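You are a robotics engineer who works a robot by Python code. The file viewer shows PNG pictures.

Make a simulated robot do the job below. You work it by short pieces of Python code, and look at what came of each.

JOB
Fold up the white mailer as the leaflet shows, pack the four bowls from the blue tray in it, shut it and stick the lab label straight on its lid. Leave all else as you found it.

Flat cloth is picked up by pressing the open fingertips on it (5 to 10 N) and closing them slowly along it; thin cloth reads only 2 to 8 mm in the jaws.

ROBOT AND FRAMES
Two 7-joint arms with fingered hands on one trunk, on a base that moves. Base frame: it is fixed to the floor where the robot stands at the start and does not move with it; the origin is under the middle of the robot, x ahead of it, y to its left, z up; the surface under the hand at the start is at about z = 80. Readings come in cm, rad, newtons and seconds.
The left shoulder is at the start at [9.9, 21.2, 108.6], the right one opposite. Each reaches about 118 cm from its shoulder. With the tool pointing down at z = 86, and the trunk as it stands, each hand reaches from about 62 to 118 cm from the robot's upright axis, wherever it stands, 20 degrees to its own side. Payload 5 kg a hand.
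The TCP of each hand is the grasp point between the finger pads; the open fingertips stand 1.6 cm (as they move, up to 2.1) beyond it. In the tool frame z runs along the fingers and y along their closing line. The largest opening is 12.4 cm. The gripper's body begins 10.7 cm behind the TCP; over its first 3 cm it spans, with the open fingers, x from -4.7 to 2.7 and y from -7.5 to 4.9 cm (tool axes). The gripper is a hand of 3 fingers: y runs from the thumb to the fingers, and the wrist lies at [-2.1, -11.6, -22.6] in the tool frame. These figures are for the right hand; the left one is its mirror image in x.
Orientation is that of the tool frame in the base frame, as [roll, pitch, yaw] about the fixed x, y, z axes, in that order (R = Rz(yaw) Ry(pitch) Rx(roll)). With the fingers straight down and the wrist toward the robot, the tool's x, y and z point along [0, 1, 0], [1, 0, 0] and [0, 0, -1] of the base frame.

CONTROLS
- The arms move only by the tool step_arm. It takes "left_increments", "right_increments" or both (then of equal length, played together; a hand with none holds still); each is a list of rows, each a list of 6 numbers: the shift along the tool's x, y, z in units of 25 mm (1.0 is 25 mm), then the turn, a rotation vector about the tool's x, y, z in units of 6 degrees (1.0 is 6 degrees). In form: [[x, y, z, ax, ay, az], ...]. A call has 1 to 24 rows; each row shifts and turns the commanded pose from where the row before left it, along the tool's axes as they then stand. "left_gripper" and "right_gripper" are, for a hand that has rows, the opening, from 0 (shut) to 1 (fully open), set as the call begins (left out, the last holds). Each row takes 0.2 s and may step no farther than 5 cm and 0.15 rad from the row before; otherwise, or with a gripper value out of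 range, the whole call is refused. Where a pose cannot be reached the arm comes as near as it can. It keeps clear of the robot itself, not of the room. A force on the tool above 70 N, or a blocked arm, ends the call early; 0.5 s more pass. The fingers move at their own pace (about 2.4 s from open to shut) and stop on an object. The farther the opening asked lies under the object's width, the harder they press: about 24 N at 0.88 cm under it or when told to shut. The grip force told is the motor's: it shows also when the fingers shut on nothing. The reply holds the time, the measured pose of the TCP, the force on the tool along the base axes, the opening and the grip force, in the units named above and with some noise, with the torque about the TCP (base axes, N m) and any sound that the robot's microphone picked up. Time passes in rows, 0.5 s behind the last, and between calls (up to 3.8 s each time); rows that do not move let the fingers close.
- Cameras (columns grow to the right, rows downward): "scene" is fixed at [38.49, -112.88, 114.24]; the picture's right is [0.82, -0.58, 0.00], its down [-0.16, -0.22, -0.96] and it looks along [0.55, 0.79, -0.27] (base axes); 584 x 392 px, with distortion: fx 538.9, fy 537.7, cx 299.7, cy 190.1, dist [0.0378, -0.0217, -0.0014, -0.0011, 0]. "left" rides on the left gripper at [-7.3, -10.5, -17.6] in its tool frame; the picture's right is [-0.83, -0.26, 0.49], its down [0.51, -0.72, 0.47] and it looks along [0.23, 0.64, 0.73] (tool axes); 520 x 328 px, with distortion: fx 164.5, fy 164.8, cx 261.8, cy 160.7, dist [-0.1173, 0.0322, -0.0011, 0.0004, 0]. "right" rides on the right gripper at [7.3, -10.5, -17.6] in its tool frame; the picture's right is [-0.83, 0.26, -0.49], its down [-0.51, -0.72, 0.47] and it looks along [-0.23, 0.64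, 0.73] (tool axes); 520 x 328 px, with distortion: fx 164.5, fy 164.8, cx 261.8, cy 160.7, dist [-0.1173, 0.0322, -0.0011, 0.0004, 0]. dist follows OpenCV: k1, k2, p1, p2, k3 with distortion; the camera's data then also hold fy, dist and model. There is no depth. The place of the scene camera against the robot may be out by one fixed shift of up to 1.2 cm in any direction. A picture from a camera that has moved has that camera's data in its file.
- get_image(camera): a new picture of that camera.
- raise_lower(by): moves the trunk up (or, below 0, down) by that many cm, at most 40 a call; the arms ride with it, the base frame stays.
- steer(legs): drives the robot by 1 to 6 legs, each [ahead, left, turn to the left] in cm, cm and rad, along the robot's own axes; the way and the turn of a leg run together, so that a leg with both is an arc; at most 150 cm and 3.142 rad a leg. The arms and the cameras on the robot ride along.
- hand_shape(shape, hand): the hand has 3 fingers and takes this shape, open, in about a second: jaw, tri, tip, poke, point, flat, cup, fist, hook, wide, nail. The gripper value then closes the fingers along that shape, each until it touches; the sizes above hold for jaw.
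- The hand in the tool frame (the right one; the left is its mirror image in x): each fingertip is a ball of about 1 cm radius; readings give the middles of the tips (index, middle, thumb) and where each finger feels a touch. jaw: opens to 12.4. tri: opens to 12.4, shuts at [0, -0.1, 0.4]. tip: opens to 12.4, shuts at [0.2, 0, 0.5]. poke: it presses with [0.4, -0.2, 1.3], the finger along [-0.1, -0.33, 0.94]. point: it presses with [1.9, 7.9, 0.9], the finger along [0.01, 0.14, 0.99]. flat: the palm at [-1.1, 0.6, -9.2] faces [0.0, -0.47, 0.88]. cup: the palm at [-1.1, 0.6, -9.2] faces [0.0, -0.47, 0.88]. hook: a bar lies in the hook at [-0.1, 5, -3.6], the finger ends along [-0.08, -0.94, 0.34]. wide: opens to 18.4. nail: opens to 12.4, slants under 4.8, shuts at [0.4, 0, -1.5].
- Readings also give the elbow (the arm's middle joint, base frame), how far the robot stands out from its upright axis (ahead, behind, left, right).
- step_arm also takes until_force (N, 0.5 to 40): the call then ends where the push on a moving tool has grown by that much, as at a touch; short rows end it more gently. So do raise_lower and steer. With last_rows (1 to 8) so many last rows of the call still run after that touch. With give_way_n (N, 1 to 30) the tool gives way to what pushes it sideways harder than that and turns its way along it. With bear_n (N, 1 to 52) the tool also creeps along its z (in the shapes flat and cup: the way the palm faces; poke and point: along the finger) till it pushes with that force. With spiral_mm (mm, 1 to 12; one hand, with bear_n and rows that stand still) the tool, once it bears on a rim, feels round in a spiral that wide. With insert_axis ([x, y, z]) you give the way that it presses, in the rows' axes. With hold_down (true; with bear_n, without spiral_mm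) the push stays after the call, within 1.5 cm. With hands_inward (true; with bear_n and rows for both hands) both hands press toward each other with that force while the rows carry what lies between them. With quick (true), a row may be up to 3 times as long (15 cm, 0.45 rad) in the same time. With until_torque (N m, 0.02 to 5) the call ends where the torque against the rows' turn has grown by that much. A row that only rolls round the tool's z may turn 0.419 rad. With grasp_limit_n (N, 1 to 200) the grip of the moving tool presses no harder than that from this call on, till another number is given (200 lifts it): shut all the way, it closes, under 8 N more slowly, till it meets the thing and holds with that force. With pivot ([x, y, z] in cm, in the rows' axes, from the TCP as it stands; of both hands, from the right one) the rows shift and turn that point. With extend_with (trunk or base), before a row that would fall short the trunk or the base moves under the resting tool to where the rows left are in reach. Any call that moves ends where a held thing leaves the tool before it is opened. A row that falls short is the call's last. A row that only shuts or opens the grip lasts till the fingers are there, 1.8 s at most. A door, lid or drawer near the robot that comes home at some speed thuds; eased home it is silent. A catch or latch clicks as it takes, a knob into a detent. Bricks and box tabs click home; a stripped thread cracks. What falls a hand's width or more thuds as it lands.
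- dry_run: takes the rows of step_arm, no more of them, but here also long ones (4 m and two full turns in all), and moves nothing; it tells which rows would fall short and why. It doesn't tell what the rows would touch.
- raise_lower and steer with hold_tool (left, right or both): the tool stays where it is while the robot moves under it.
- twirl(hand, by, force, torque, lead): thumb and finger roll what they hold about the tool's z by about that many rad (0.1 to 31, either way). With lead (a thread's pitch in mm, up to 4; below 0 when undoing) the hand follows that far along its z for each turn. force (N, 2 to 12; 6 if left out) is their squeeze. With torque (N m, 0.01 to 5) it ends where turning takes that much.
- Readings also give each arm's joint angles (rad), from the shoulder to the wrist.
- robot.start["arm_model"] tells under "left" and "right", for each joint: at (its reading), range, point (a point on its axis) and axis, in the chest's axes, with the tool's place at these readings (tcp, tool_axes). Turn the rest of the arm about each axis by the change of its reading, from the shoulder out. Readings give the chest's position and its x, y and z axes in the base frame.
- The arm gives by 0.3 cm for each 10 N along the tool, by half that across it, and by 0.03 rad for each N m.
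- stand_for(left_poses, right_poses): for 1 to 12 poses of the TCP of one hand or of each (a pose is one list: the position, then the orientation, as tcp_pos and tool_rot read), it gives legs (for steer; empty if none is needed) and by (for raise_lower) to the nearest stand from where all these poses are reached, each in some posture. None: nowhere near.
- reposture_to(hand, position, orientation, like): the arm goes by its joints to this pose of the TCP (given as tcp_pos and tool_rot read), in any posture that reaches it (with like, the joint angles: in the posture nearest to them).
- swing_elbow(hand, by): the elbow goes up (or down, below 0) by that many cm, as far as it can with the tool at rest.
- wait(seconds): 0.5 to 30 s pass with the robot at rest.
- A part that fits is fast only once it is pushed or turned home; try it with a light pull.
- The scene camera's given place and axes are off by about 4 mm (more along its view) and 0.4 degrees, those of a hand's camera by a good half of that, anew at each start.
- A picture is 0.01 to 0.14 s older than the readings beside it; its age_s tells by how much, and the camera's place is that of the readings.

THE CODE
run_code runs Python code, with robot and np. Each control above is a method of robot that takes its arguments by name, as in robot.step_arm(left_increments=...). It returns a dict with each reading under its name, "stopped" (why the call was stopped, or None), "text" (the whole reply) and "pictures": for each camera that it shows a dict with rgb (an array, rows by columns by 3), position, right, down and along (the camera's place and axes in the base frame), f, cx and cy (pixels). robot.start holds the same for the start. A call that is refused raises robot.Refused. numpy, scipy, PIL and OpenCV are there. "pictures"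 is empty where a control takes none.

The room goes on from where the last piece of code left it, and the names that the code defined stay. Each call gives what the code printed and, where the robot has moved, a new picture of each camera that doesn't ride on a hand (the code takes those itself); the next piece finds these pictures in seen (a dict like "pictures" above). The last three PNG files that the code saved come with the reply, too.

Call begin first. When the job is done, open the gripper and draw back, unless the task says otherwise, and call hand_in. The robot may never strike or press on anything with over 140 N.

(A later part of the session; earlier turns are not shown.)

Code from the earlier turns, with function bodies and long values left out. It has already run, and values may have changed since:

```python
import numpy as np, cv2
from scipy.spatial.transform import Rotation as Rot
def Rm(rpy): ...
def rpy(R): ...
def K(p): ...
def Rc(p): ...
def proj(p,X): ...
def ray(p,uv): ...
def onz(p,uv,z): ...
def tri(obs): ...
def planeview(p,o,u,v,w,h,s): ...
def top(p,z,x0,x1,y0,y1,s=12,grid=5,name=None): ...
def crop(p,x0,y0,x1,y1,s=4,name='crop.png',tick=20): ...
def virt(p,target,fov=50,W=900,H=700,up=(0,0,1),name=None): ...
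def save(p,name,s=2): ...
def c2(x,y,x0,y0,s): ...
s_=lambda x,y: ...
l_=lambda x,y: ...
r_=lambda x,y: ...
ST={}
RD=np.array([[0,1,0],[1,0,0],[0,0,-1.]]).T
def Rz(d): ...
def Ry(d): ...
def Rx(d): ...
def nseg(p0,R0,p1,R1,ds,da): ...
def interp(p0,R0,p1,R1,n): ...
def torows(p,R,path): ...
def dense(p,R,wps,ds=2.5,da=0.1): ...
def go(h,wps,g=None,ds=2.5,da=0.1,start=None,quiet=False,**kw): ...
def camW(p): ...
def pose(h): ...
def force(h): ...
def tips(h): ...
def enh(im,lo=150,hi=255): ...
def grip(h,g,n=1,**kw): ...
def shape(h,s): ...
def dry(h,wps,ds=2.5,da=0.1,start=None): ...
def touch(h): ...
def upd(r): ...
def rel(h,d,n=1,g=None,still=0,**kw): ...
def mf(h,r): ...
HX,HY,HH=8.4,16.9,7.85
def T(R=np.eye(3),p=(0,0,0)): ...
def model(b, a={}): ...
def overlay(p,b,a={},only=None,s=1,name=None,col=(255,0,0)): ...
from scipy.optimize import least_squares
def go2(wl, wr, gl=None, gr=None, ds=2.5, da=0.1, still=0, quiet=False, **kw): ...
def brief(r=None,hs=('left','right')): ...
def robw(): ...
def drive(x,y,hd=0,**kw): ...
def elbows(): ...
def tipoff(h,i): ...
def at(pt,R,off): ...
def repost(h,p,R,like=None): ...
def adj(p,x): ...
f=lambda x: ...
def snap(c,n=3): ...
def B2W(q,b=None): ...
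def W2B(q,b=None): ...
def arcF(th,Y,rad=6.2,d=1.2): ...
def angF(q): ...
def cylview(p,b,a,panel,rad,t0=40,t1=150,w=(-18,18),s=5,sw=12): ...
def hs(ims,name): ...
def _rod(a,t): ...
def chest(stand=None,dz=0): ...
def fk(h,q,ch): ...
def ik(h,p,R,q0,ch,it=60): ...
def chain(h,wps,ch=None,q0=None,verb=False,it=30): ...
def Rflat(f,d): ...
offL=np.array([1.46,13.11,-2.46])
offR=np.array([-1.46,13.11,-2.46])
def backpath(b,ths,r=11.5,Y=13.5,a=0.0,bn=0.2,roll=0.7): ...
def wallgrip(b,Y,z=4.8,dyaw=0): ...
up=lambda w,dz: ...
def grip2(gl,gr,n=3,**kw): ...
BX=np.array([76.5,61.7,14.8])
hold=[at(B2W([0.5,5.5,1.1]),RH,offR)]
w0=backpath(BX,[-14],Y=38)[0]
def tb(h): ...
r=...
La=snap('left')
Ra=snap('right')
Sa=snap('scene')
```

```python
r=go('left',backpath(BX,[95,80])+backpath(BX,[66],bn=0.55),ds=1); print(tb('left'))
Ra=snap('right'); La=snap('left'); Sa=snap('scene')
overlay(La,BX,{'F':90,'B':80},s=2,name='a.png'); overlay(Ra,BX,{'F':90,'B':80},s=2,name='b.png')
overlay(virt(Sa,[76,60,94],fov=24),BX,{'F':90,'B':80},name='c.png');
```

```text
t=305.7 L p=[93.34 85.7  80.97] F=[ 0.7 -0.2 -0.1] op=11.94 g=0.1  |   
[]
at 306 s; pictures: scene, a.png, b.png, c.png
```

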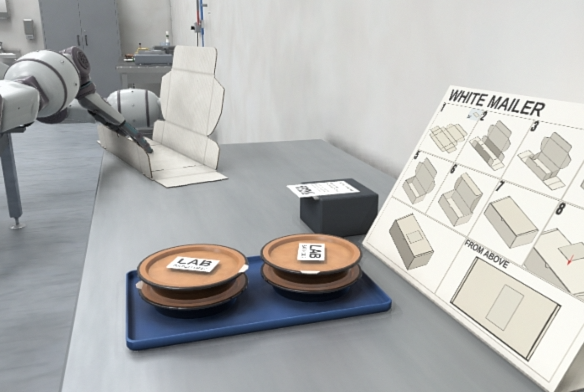

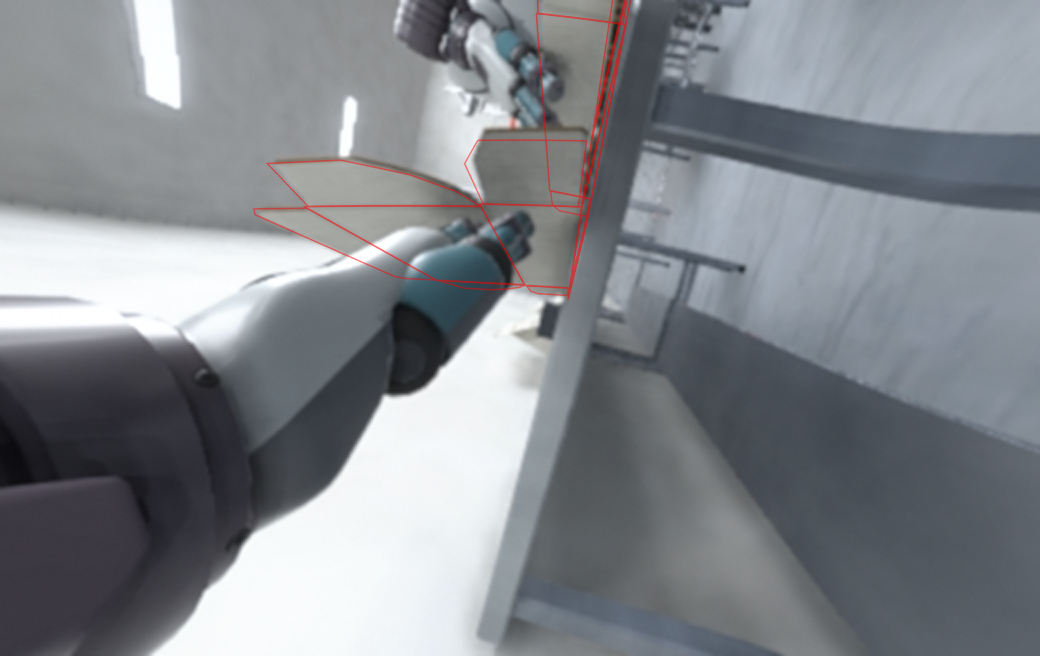

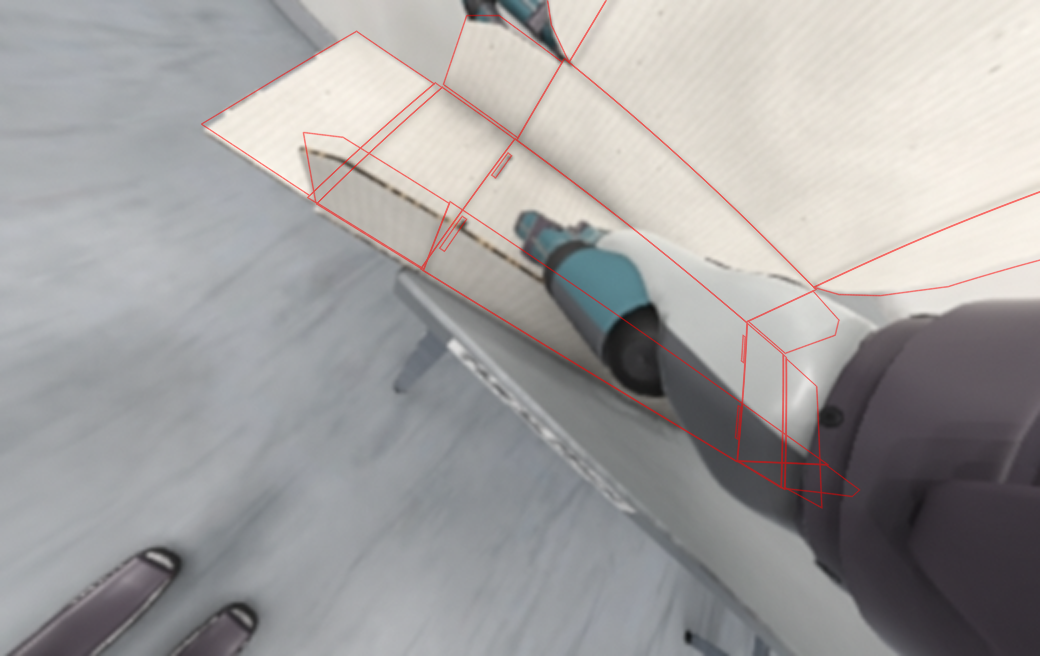

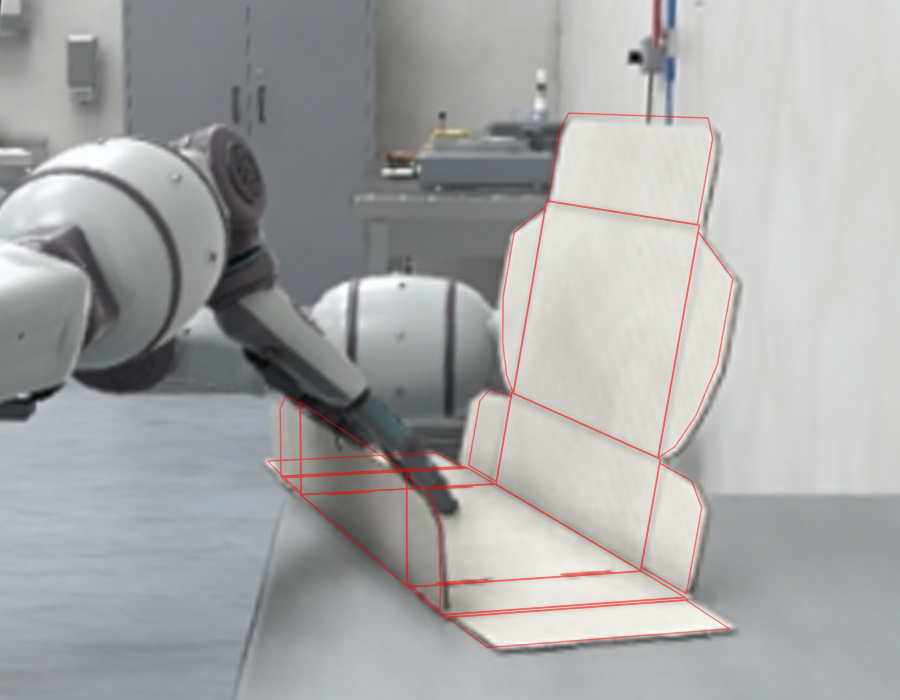

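```python
ft=np.array(ST['left_fingertips']); 
for roll,bn,a,r_ in [(0.7,0.2,0,11.5),(0.85,0.5,0,11),(1.0,0.45,0,11),(0.9,0.5,-0.2,10.5),(0.95,0.45,-0.25,10)]:
    p,R=backpath(BX,[127],r=r_,bn=bn,a=a,roll=roll)[0]; t=np.radians(127)
    out=[]
    for q in list(ft)+[np.array([-7.3,-10.5,-17.6])]:
        b=W2B(p+R@q)-[HX,0,0]; out.append(np.round([b@[np.cos(t),0,np.sin(t)],b[1],b@[-np.sin(t),0,np.cos(t)],b[2]],1).tolist())
    print(roll,bn,a,out,chain('left',backpath(BX,range(66,130,15),r=r_,bn=bn,a=a,roll=roll)))
```

```text
0.7 0.2 0 [[9.1, 15.1, 0.3, 7.1], [11.5, 13.4, -1.2, 9.9], [6.4, 21.2, 1.4, 4.3], [5.8, 42.3, 0.1, 4.6]] (np.float64(0.0), np.float64(0.55))
0.85 0.5 0 [[8.2, 15.1, -0.9, 7.1], [11.0, 13.4, -1.2, 9.5], [4.9, 20.8, -2.3, 5.3], [3.5, 40.7, -9.4, 8.4]] (np.float64(0.0), np.float64(0.14))
1.0 0.45 0 [[8.0, 14.7, -1.8, 7.5], [11.0, 13.4, -1.2, 9.5], [4.5, 19.9, -4.1, 6.1], [2.2, 39.8, -11.0, 8.4]] (np.float64(8.7), np.float64(0.0))
0.9 0.5 -0.2 [[7.9, 15.5, -1.2, 7.0], [10.5, 13.5, -1.2, 9.1], [5.6, 21.5, -3.0, 6.3], [7.8, 41.4, -10.1, 12.3]] (np.float64(0.0), np.float64(0.2))
0.95 0.45 -0.25 [[7.4, 15.5, -1.5, 6.8], [10.0, 13.5, -1.2, 8.7], [5.3, 21.6, -3.4, 6.3], [8.3, 41.5, -9.8, 12.5]] (np.float64(0.0), np.float64(0.11))
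at 306 s; pictures: none, as the robot has not moved
```

```python
kw=dict(r=10.5,bn=0.5,a=-0.25,roll=0.88)
r=go('left',backpath(BX,[68],**kw),ds=1.5,quiet=True)
for th in (85,100,113,120,126):
    r=go('left',backpath(BX,[th-6,th,th,th],**kw),ds=1,quiet=True)
    print(th,W2B(tips('left')[1]),mf('left',r),tb('left'),mf('right',r),tb('right'))
Sa=snap('scene'); Rm_=snap('right')
r=go('left',backpath(BX,[110,95,80,70],**kw),ds=1.5)
Ra=snap('right'); Sb=snap('scene')
hs([overlay(virt(Sa,[76,60,94],fov=20,W=700),BX,{'F':90,'B':125,'lid':5}),overlay(virt(Sb,[76,60,94],fov=20,W=700),BX,{'F':90,'B':87})],'a.png')
overlay(Ra,BX,{'F':90,'B':87},s=2,name='b.png');
```

```text
85 [10.51 13.45 10.4 ] [ 0.7 -0.  -0.2] [] [-1.8 -0.5 15.9] [[0.7, 5.4, 0.2]]
100 [ 7.62 13.51 10.35] [ 1.4 -0.4  0.2] [[6.7, 14.0, 10.0]] [-1.7 -0.3 15.7] [[0.7, 5.4, 0.2]]
113 [ 5.63 13.55 10.3 ] [1.7 0.5 0.4] [[4.6, 13.9, 9.7]] [-1.4 -0.4 15.8] [[0.6, 5.5, 0.3]]
120 [ 4.16 13.42  9.75] [1.7 1.  1.3] [[3.5, 13.7, 9.0]] [-1.5 -0.9 16.2] [[0.5, 5.4, 0.2]]
126 [ 3.26 13.39  9.27] [2.  0.8 1.2] [[2.5, 13.8, 8.5]] [-1.6 -0.6 15.7] [[0.5, 5.4, 0.2]]
t=318.2 L p=[94.23 86.78 84.2 ] F=[-0.1  0.4 -0.3] op=0.02 g=0.0  |
at 318 s; pictures: scene, a.png, b.png
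```

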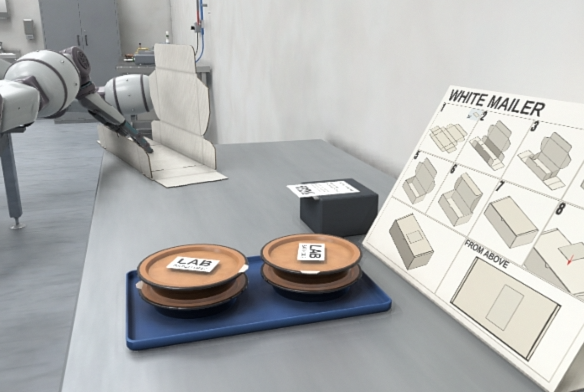

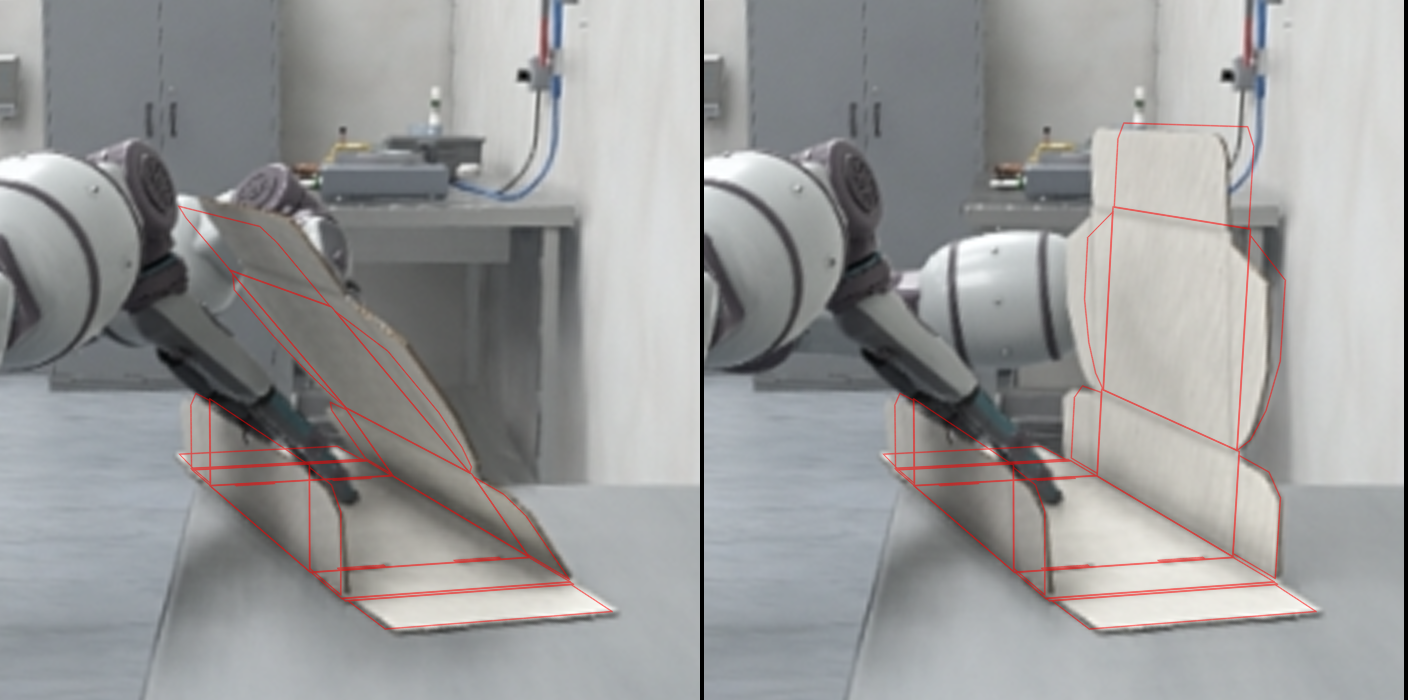

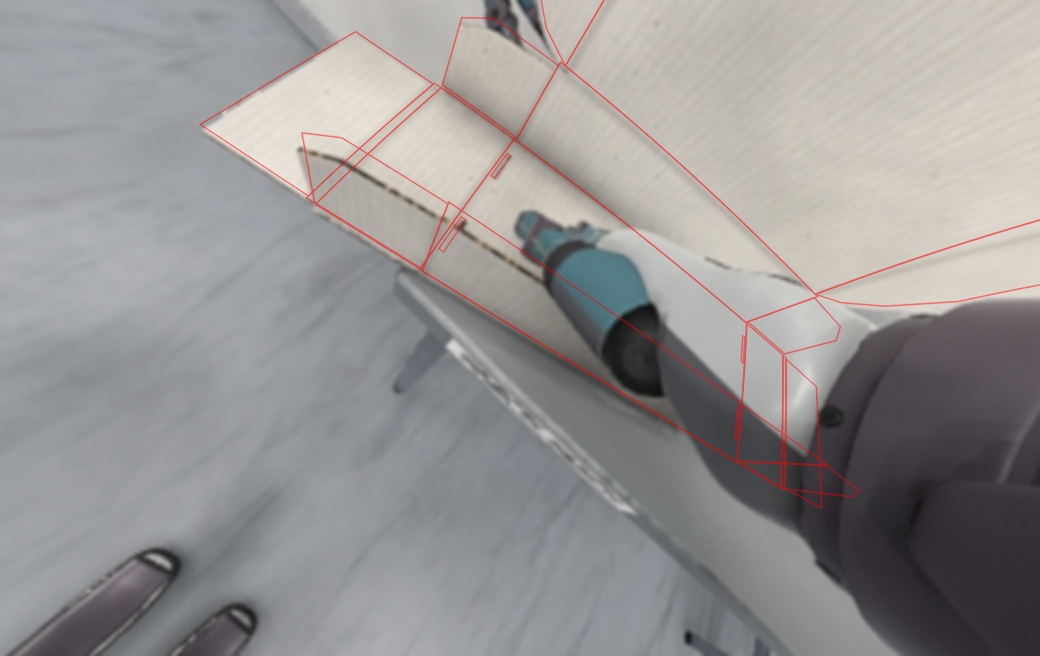

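```python
r=go('left',backpath(BX,[66],r=12,Y=32,bn=0.3,a=-0.25,roll=0.7)+[up(backpath(BX,[30],r=12,Y=36,bn=-0.3,a=0,roll=0.1)[0],10)])
shape('left','point'); print(ST['left_fingertips'])
RH=Rz(BX[2])@Ry(22)@RD
hold=at(B2W([0.8,-4,1.1]),RH,offR)
r=go('right',[(pose('right')[0]+[0,0,3],None),up(hold,2.5),up(hold,1)])
r=rel('right',[0,0,-2.5],10,until_force=3); r=rel('right',[0,0,-.7],2,still=3); brief(r,('right',))
offP={'left':np.array([-1.94,8.26,-0.15]),'right':np.array([1.94,8.26,-0.15])}
def Rside(s,yaw,tilt,b=None):
    b=BX if b is None else b
    return Rz(b[2]-s*yaw)@Ry(-tilt)@RD
def earpath(s,fb,phis,r=5.5,z=5.7,d=1.15):
    h='left' if s>0 else 'right'; W=[]
    for ph in phis:
        t=np.radians(ph); dr=np.array([-fb*np.sin(t),s*np.cos(t),0]); n=np.array([fb*np.cos(t),s*np.sin(t),0])
        q=np.array([fb*HX,s*16.7,z])+r*dr+d*n
        if fb>0: R=Rside(s,np.interp(ph,[20,90],[90,55]),np.interp(ph,[40,110],[22,8]))
        else: R=Rside(s,np.interp(ph,[0,90],[60,60]),5)
        W.append(at(B2W(q),R,offP[h]))
    return W
print(chain('left',earpath(1,1,range(-15,130,15))),chain('left',earpath(1,-1,range(-15,130,15))))
r=go('left',earpath(1,1,[-12],r=17,z=12)+earpath(1,1,[-12],r=11)+earpath(1,1,[-12]))
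print([W2B(q).round(1) for q in tips('left')])
Ra=snap('right'); La=snap('left'); A={'F':90,'B':89,'lid':2}
overlay(La,BX,A,s=2,name='a.png'); overlay(Ra,BX,A,s=2,name='b.png');
```

```text
t=322.5 L p=[ 80.5  112.25  89.41] F=[0.3 0.1 0. ] op=0.02 g=0.1  |   
[[-1.9, 8.15, -0.22], [1.44, -0.85, -6.59], [-2.37, 4.02, -3.19]]
t=325.3 R p=[65.34 56.23 84.28] F=[-2.7 -0.1  7.2] op=0.0 g=0.1 T=[None, [78.19, 58.11, 80.3], None] |   
t=327.7 R p=[65.4  56.36 83.81] F=[-1.5 -1.3  7.6] op=0.0 g=0.1 T=[None, [78.68, 58.27, 80.23], None] |   
(np.float64(0.0), np.float64(0.43)) (np.float64(0.0), np.float64(0.14))
t=330.3 L p=[81.32 93.39 82.24] F=[-0.5  0.2  0. ] op=0.02 g=0.1  |   
[array([10.8, 22.2,  5. ]), array([14.1, 32.7,  8.2]), array([10.4, 27.2,  6.6])]
at 330 s; pictures: scene, a.png, b.png
```

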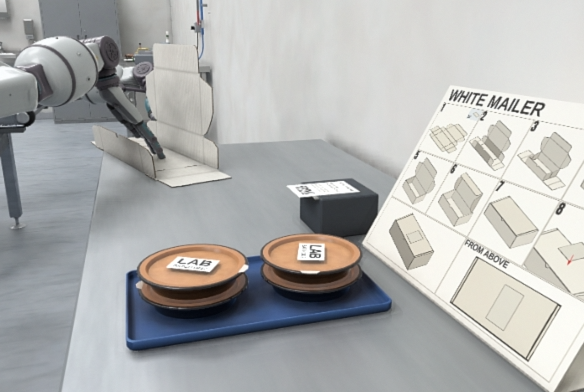

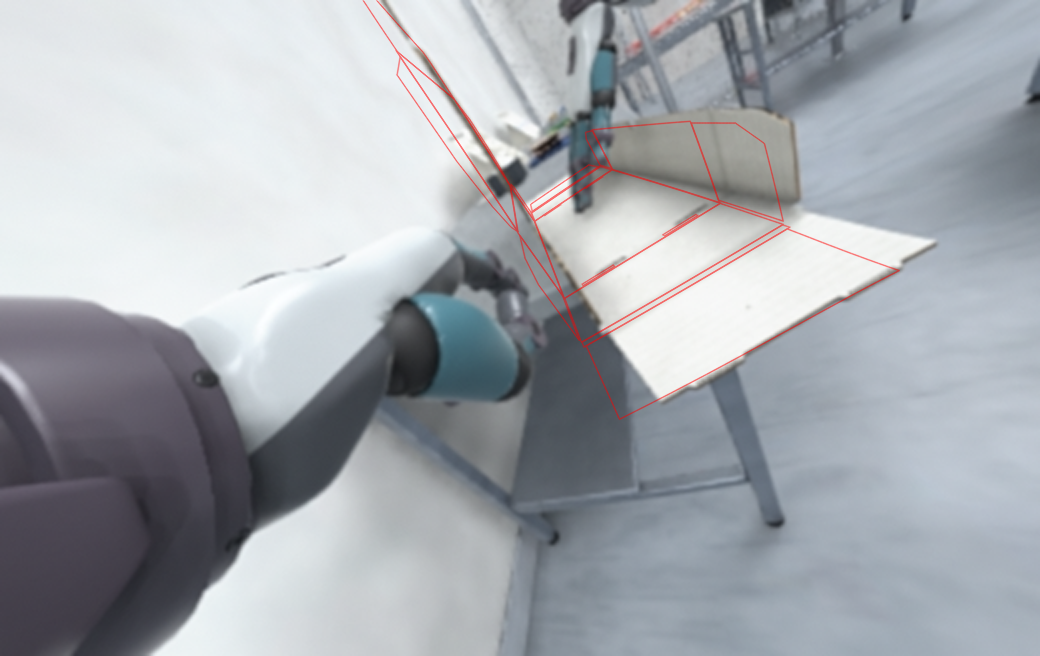

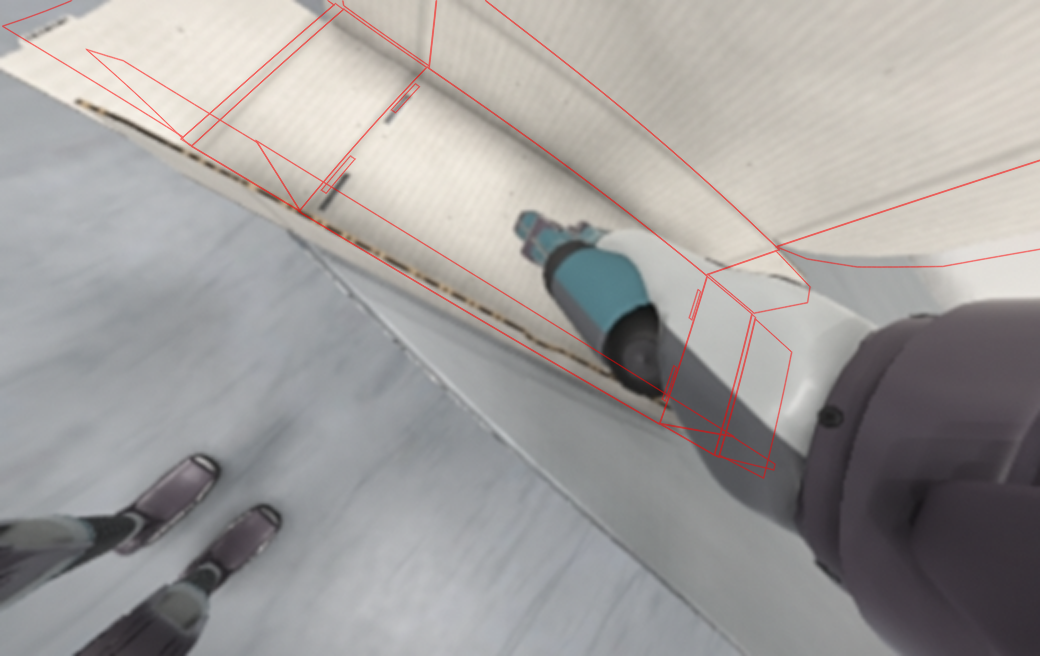

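```python
src8=r'''
def mpt(b,a,panel,k):
    P,Fr=model(b,a)
    if k is None: return P[panel].mean(0)
    if isinstance(k,int): return P[panel][k]
    return (Fr[panel]@np.array([k[0],k[1],0,1.]))[:3]
def fit(obs,b,a,free=(),s=2,pose_=True):
    a=dict(a)
    def un(x):
        aa=dict(a); aa.update(zip(free,x[3:])); return (x[:3] if pose_ else np.array(b,float)),aa
    def f(x):
        bb,aa=un(x); return np.r_[np.concatenate([proj(p,mpt(bb,aa,n,k))-(np.array(uv)+.5)/s+.5 for p,uv,n,k in obs]),(x[:3]-b)*0.02]
    r=least_squares(f,np.r_[b,[a.get(k,0.) for k in free]]); bb,aa=un(r.x)
    print('fit',bb,{k:round(float(aa[k]),1) for k in free},'res',r.fun[:-3].round(1).tolist()); return bb,aa
def settle(h,w,tol=0.2,n=2):
    for i in range(n):
        p,R=pose(h)
        if np.linalg.norm(p-w[0])<tol and np.linalg.norm(Rot.from_matrix(R.T@w[1]).as_rotvec())<0.015: break
        go(h,[w,w],quiet=True)
'''
open('lib8.py','w').write(src8); exec(src8)
BX,_=fit([(La,(660,403),'iL',1),(La,(937,243),'iL',2),(La,(613,263),'slotL1',None),(La,(695,211),'slotL0',None),(Ra,(335,191),'slotL0',None),(Ra,(398,108),'slotL1',None)],BX,A)
Sa=snap('scene')
overlay(La,BX,A,s=2,name='a.png'); overlay(Ra,BX,A,s=2,name='b.png');overlay(virt(Sa,[76,60,94],fov=20,W=700),BX,A,name='c.png');
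```

```text
fit [75.85 61.29 17.53] {} res [-1.3, -1.0, -0.1, -1.6, -0.9, 1.7, -1.7, 1.9, -2.1, 0.6, -1.5, 0.6]
at 330 s; pictures: a.png, b.png, c.png
```

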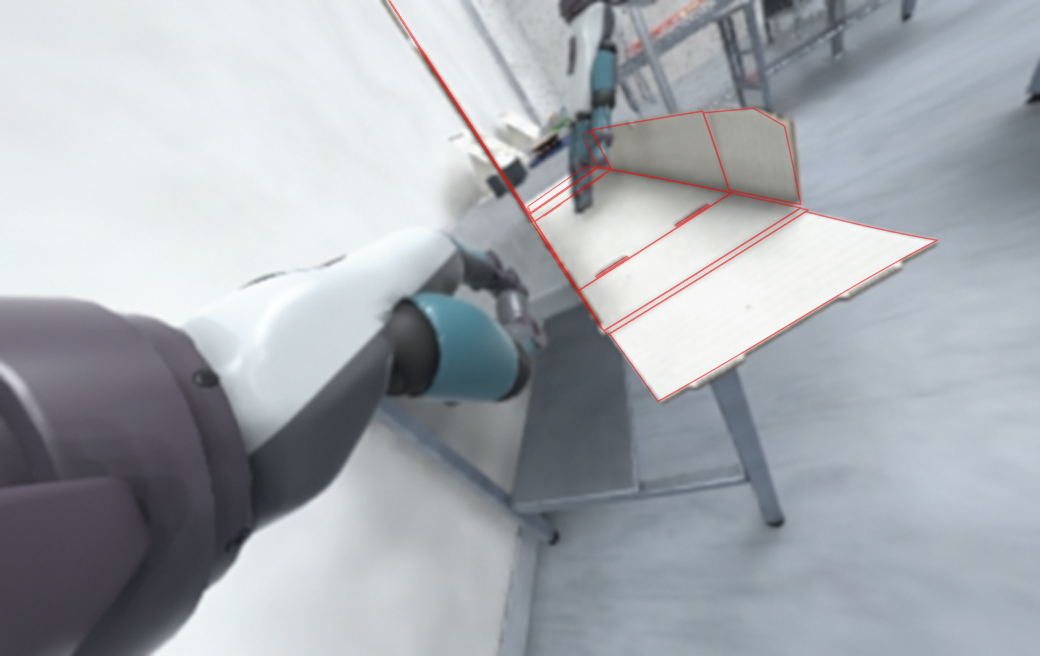

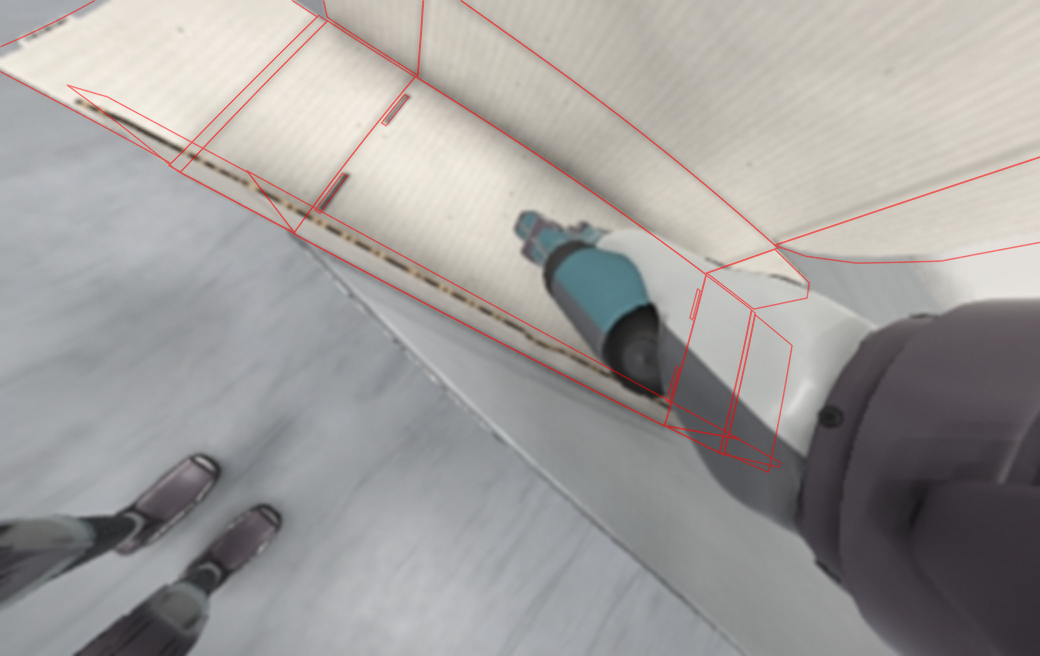

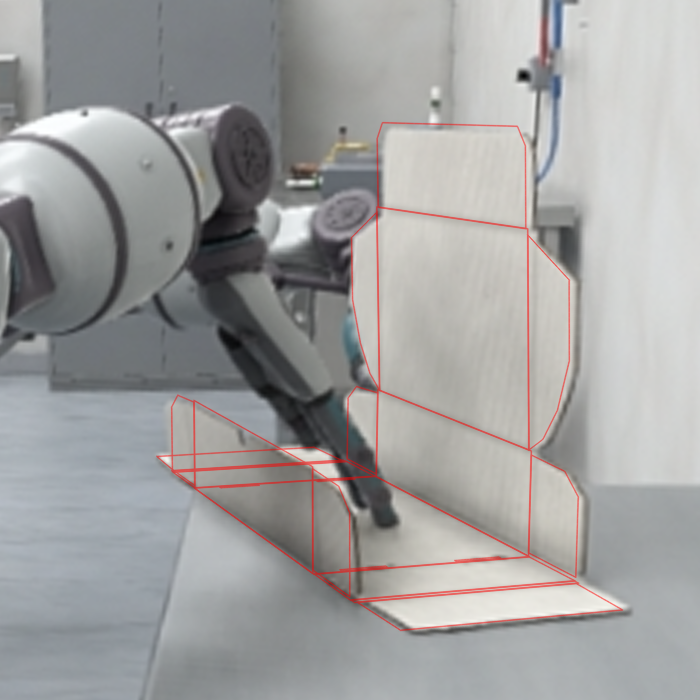

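```python
BX=np.array([75.9,61.3,18.0]); A={'F':88,'B':89,'lid':1}
r=rel('right',[0,0,-.4],1,still=3); brief(r,('right',))
def earang(s,fb,q):
    b=W2B(q); return round(float(np.degrees(np.arctan2(-fb*(b[0]-fb*HX),s*b[1]-16.7))),0)
def fold_ear(s,fb,phis):
    h='left' if s>0 else 'right'; o='right' if s>0 else 'left'
    for a0,a1 in zip(phis[:-1],phis[1:]):
        W=earpath(s,fb,np.linspace(a0,a1,int(abs(a1-a0)//9)+2)[1:]); 
        r=go(h,W+W[-1:]*2,ds=1.2,quiet=True)
        print(a1,W2B(tips(h)[0]),mf(h,r),tb(h),[earang(s,fb,q) for q in (touch(h) or []) if q],mf(o,r))
settle('left',earpath(1,1,[-10])[0])
fold_ear(1,1,[-10,30,60,90,110])
Ra=snap('right'); La=snap('left')
overlay(La,BX,dict(A,eBL=110),s=2,name='a.png'); overlay(Ra,BX,dict(A,eBL=110),s=2,name='b.png');
```

```text
t=331.3 R p=[65.64 56.24 83.76] F=[-0.4 -0.5 14.4] op=0.0 g=0.1 T=[None, [78.53, 58.11, 80.31], None] |   
30 [ 6.9  22.45  5.26] [ 0.7  0.3 -0.6] [[6.2, 21.4, 4.9]] [25.0] [-1.4 -0.7 13.8]
60 [ 3.93 20.73  5.56] [0.2 1.3 0.1] [[3.7, 19.7, 5.2]] [58.0] [-0.9  0.1 13.7]
90 [ 2.72 18.38  5.52] [-0.1  0.9 -0.6] [[2.7, 17.2, 5.0]] [85.0] [ 0.1 -0.1 13.1]
110 [ 2.49 16.31  5.62] [-0.1  1.   0.3] [[2.5, 15.3, 5.0]] [104.0] [-0.1  0.3 14.5]
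at 340 s; pictures: scene, a.png, b.png
```

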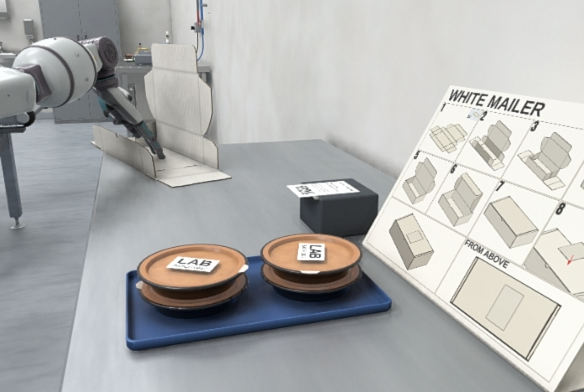

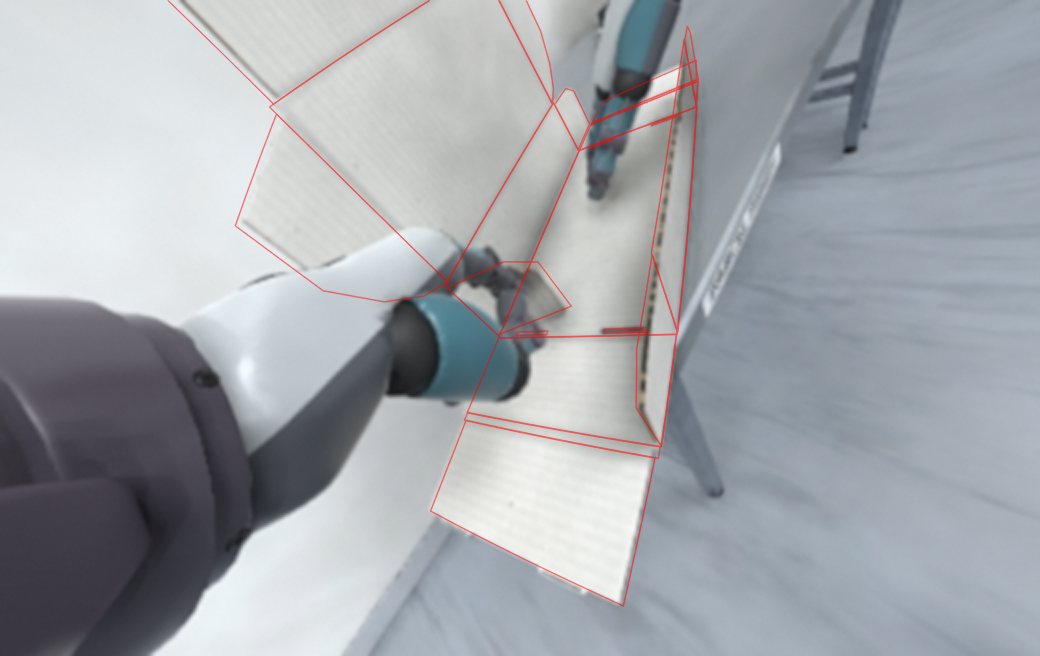

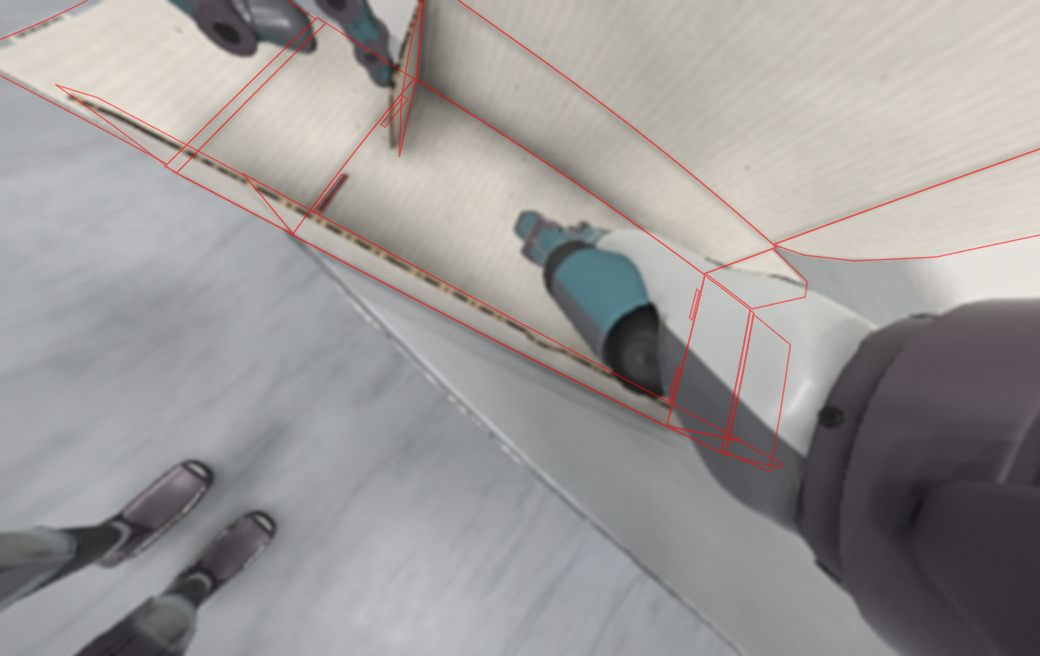

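```python
fold_ear(1,1,[110,129])
Rb=snap('right')
r=go('left',earpath(1,1,[115,100,85,70])+earpath(1,1,[60],r=7,z=13))
Ra=snap('right'); La=snap('left')
overlay(Rb,BX,dict(A,eBL=124),s=2,name='c.png');
overlay(La,BX,dict(A,eBL=88),s=2,name='a.png'); overlay(Ra,BX,dict(A,eBL=88),s=2,name='b.png');
```

```text
129 [ 3.13 14.56  5.26] [-0.4  0.9 -0.1] [[4.0, 14.0, 4.8]] [122.0] [-0.7 -0.3 14.2]
t=343.2 L p=[68.79 89.83 90.47] F=[-0.2  0.6 -0.9] op=0.0 g=0.1  |
at 343 s; pictures: scene, c.png, a.png, b.png
```

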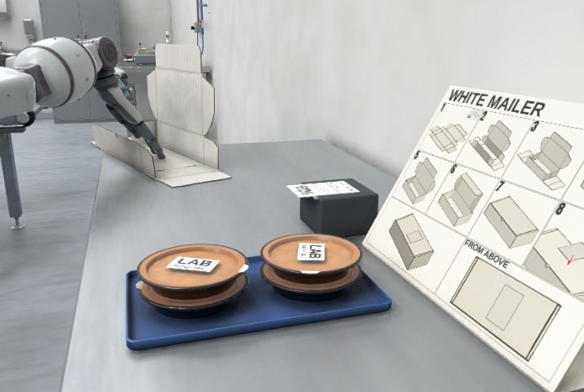

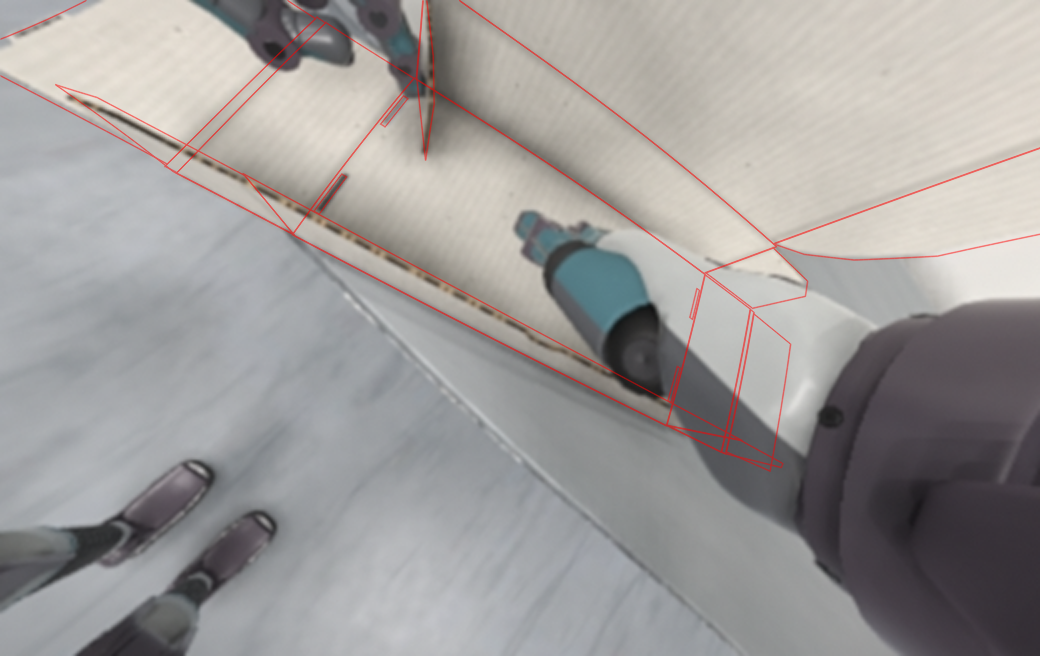

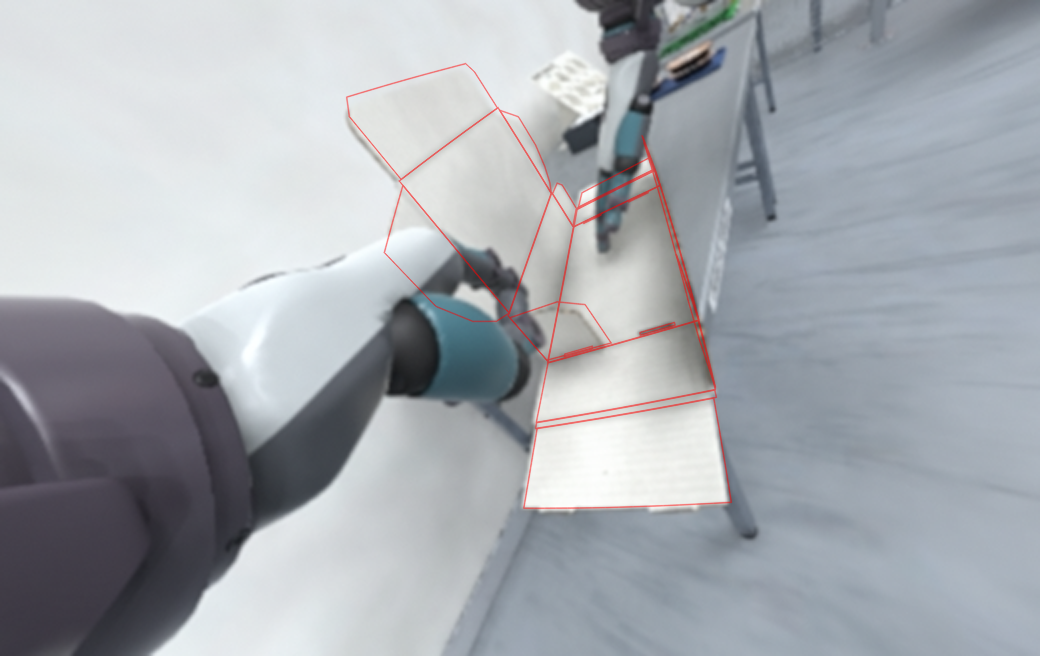

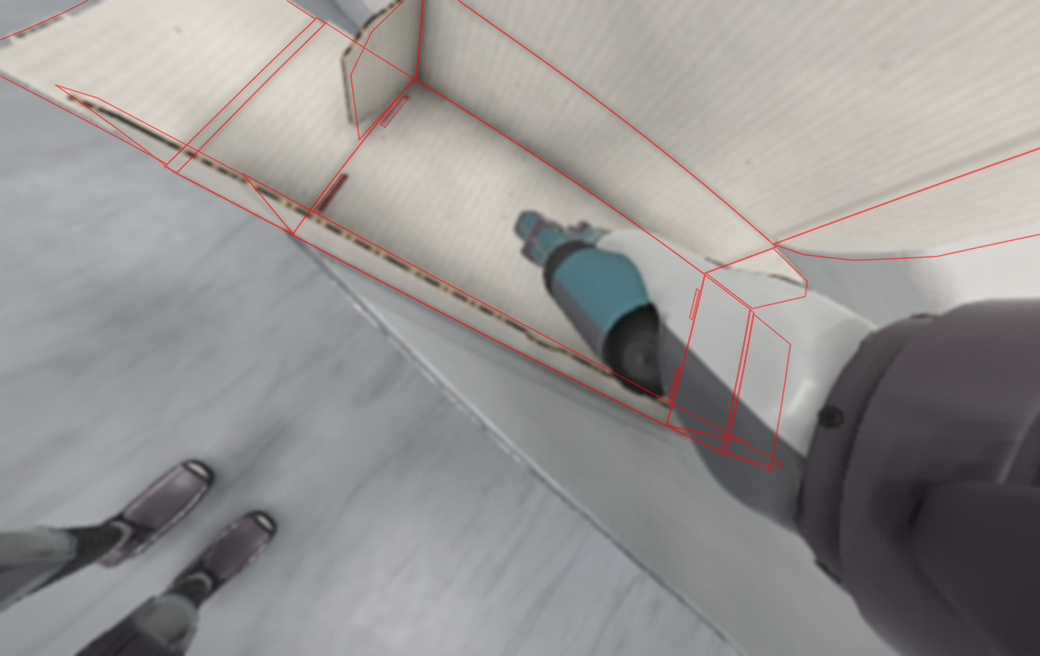

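```python
r=go('left',earpath(1,1,[65]),quiet=True); settle('left',earpath(1,1,[65])[0])
fold_ear(1,1,[65,110,139])
r=go('left',earpath(1,1,[120,100,85,72])+earpath(1,1,[60],r=7,z=13)+earpath(1,-1,[-18],z=13)+earpath(1,-1,[-18]),quiet=True)
settle('left',earpath(1,-1,[-18])[0]); print([W2B(q).round(1) for q in tips('left')])
Rb=snap('right')
fold_ear(1,-1,[-18,30,70,110,130])
Rc_=snap('right')
r=go('left',earpath(1,-1,[115,100,85,70])+earpath(1,-1,[60],r=7,z=13))
Ra=snap('right'); La=snap('left')
overlay(Rc_,BX,dict(A,eBL=88,eFL=128),s=2,name='c.png');
overlay(La,BX,dict(A,eBL=88,eFL=88),s=2,name='a.png'); overlay(Ra,BX,dict(A,eBL=88,eFL=88),s=2,name='b.png');
```

```text
110 [ 2.57 16.38  5.48] [ 0.1  0.3 -0.1] [] [] [ 0.   0.3 13.2]
139 [ 3.77 13.86  5.42] [-0.3  0.7  0. ] [[4.7, 13.2, 4.7]] [133.0] [ 0.3  0.3 13.2]
[array([-11.4,  22. ,   5.4]), array([-13. ,  31.6,  11.5]), array([-13.8,  25.5,   8.3])]
30 [-7.16 22.4   5.55] [-1.3 -0.3 -0.3] [[-6.1, 21.9, 4.8]] [24.0] [ 1.7  0.2 12.3]
70 [-3.74 20.    5.61] [-1.3  1.2  0.2] [[-3.0, 19.2, 5.1]] [65.0] [-0.7 -0.  14.4]
110 [-2.94 16.39  5.54] [-0.   0.8  0. ] [[-3.1, 15.4, 5.8]] [103.0] [ 0.6 -0.1 13.8]
130 [-3.68 14.54  5.57] [ 0.   0.9 -0. ] [[-4.0, 13.7, 5.8]] [124.0] [ 0.1 -0.3 13.5]
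t=360.3 L p=[61.78 87.52 92.07] F=[-0.   0.7  0.6] op=11.89 g=0.0  |
at 360 s; pictures: scene, c.png, a.png, b.png
```

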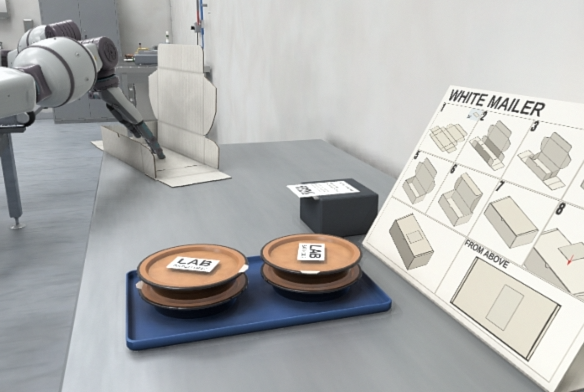

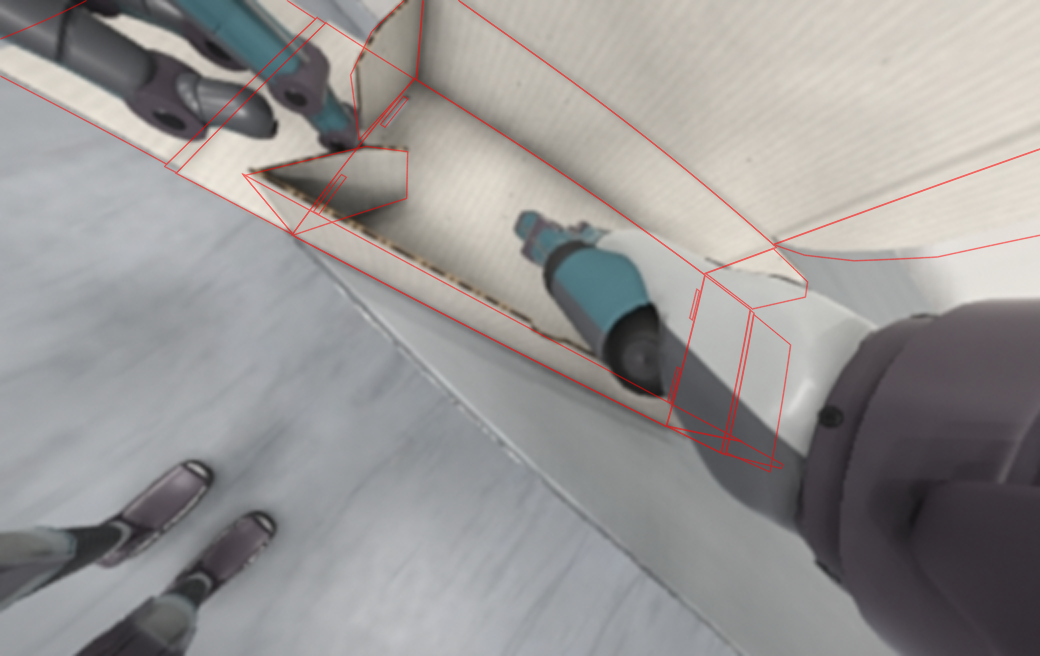

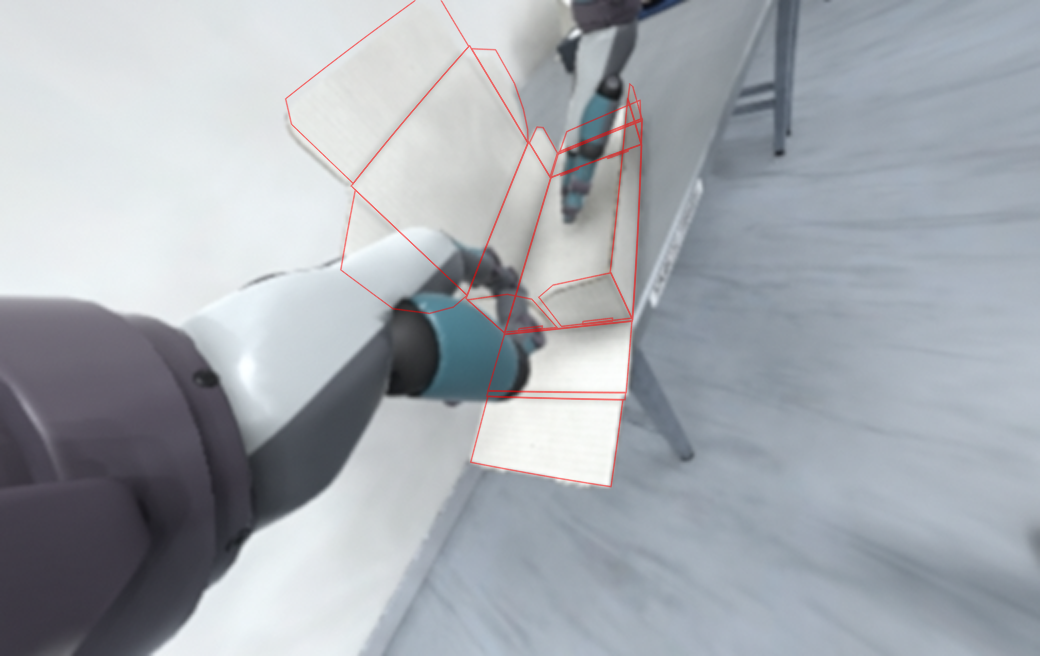

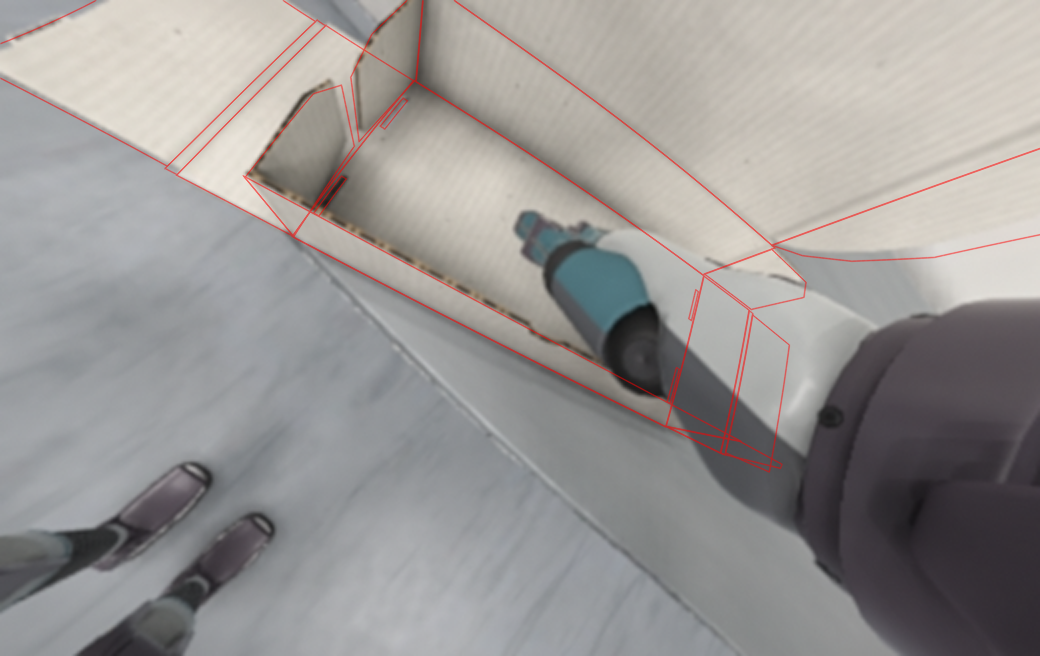

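```python
r=go('left',earpath(1,-1,[65]),quiet=True); settle('left',earpath(1,-1,[65])[0])
fold_ear(1,-1,[65,115,139])
r=go('left',earpath(1,-1,[120,100,85,72])+earpath(1,-1,[60],r=7,z=14),quiet=True)
Ra=snap('right'); overlay(Ra,BX,dict(A,F=89,eBL=88,eFL=88),s=2,name='b.png');
def unload(h,d=(0,0,3)):
    r=rel(h,d,3,still=1); return r
unload('right',(0,0,3))
RH=Rz(BX[2])@Ry(22)@RD
r=go('right',[at(B2W([0.8,-6,14]),RH,offR),at(B2W([-6,-24,18]),Rz(BX[2]+30)@RD,offR)])
for st in [(0,72,0),(0,55,0),(5,45,10),(5,40,18),(10,40,18)]:
    ch=chest(st)
    print(st,chain('right',earpath(-1,1,range(-15,140,15)),ch),chain('right',earpath(-1,-1,range(-15,140,15)),ch),chain('left',[at(B2W([0.8,4,1.1]),RH,offL)],ch))
```

```text
115 [-3.19 16.03  5.43] [ 0.   0.6 -0.1] [[-3.4, 14.9, 4.7]] [109.0] [-0.1  0.  13.6]
139 [-4.02 13.59  5.55] [0.2 1.1 0.1] [[-4.8, 12.9, 5.6]] [137.0] [ 0.6  0.1 13.6]
t=372.7 R p=[67.72 27.75 95.52] F=[ 0.4 -0.2  1.3] op=0.0 g=0.0  |   
(0, 72, 0) (np.float64(174.9), np.float64(0.0)) (np.float64(0.0), np.float64(0.59)) (np.float64(0.0), np.float64(0.48))
(0, 55, 0) (np.float64(168.7), np.float64(0.0)) (np.float64(0.0), np.float64(0.74)) (np.float64(0.0), np.float64(0.48))
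(5, 45, 10) (np.float64(0.0), np.float64(0.32)) (np.float64(0.0), np.float64(0.53)) (np.float64(0.0), np.float64(0.4))
(5, 40, 18) (np.float64(0.0), np.float64(0.4)) (np.float64(0.0), np.float64(0.45)) (np.float64(0.0), np.float64(0.47))
(10, 40, 18) (np.float64(0.0), np.float64(0.47)) (np.float64(0.0), np.float64(0.32)) (np.float64(0.0), np.float64(0.34))
at 373 s; pictures: scene, b.png
```

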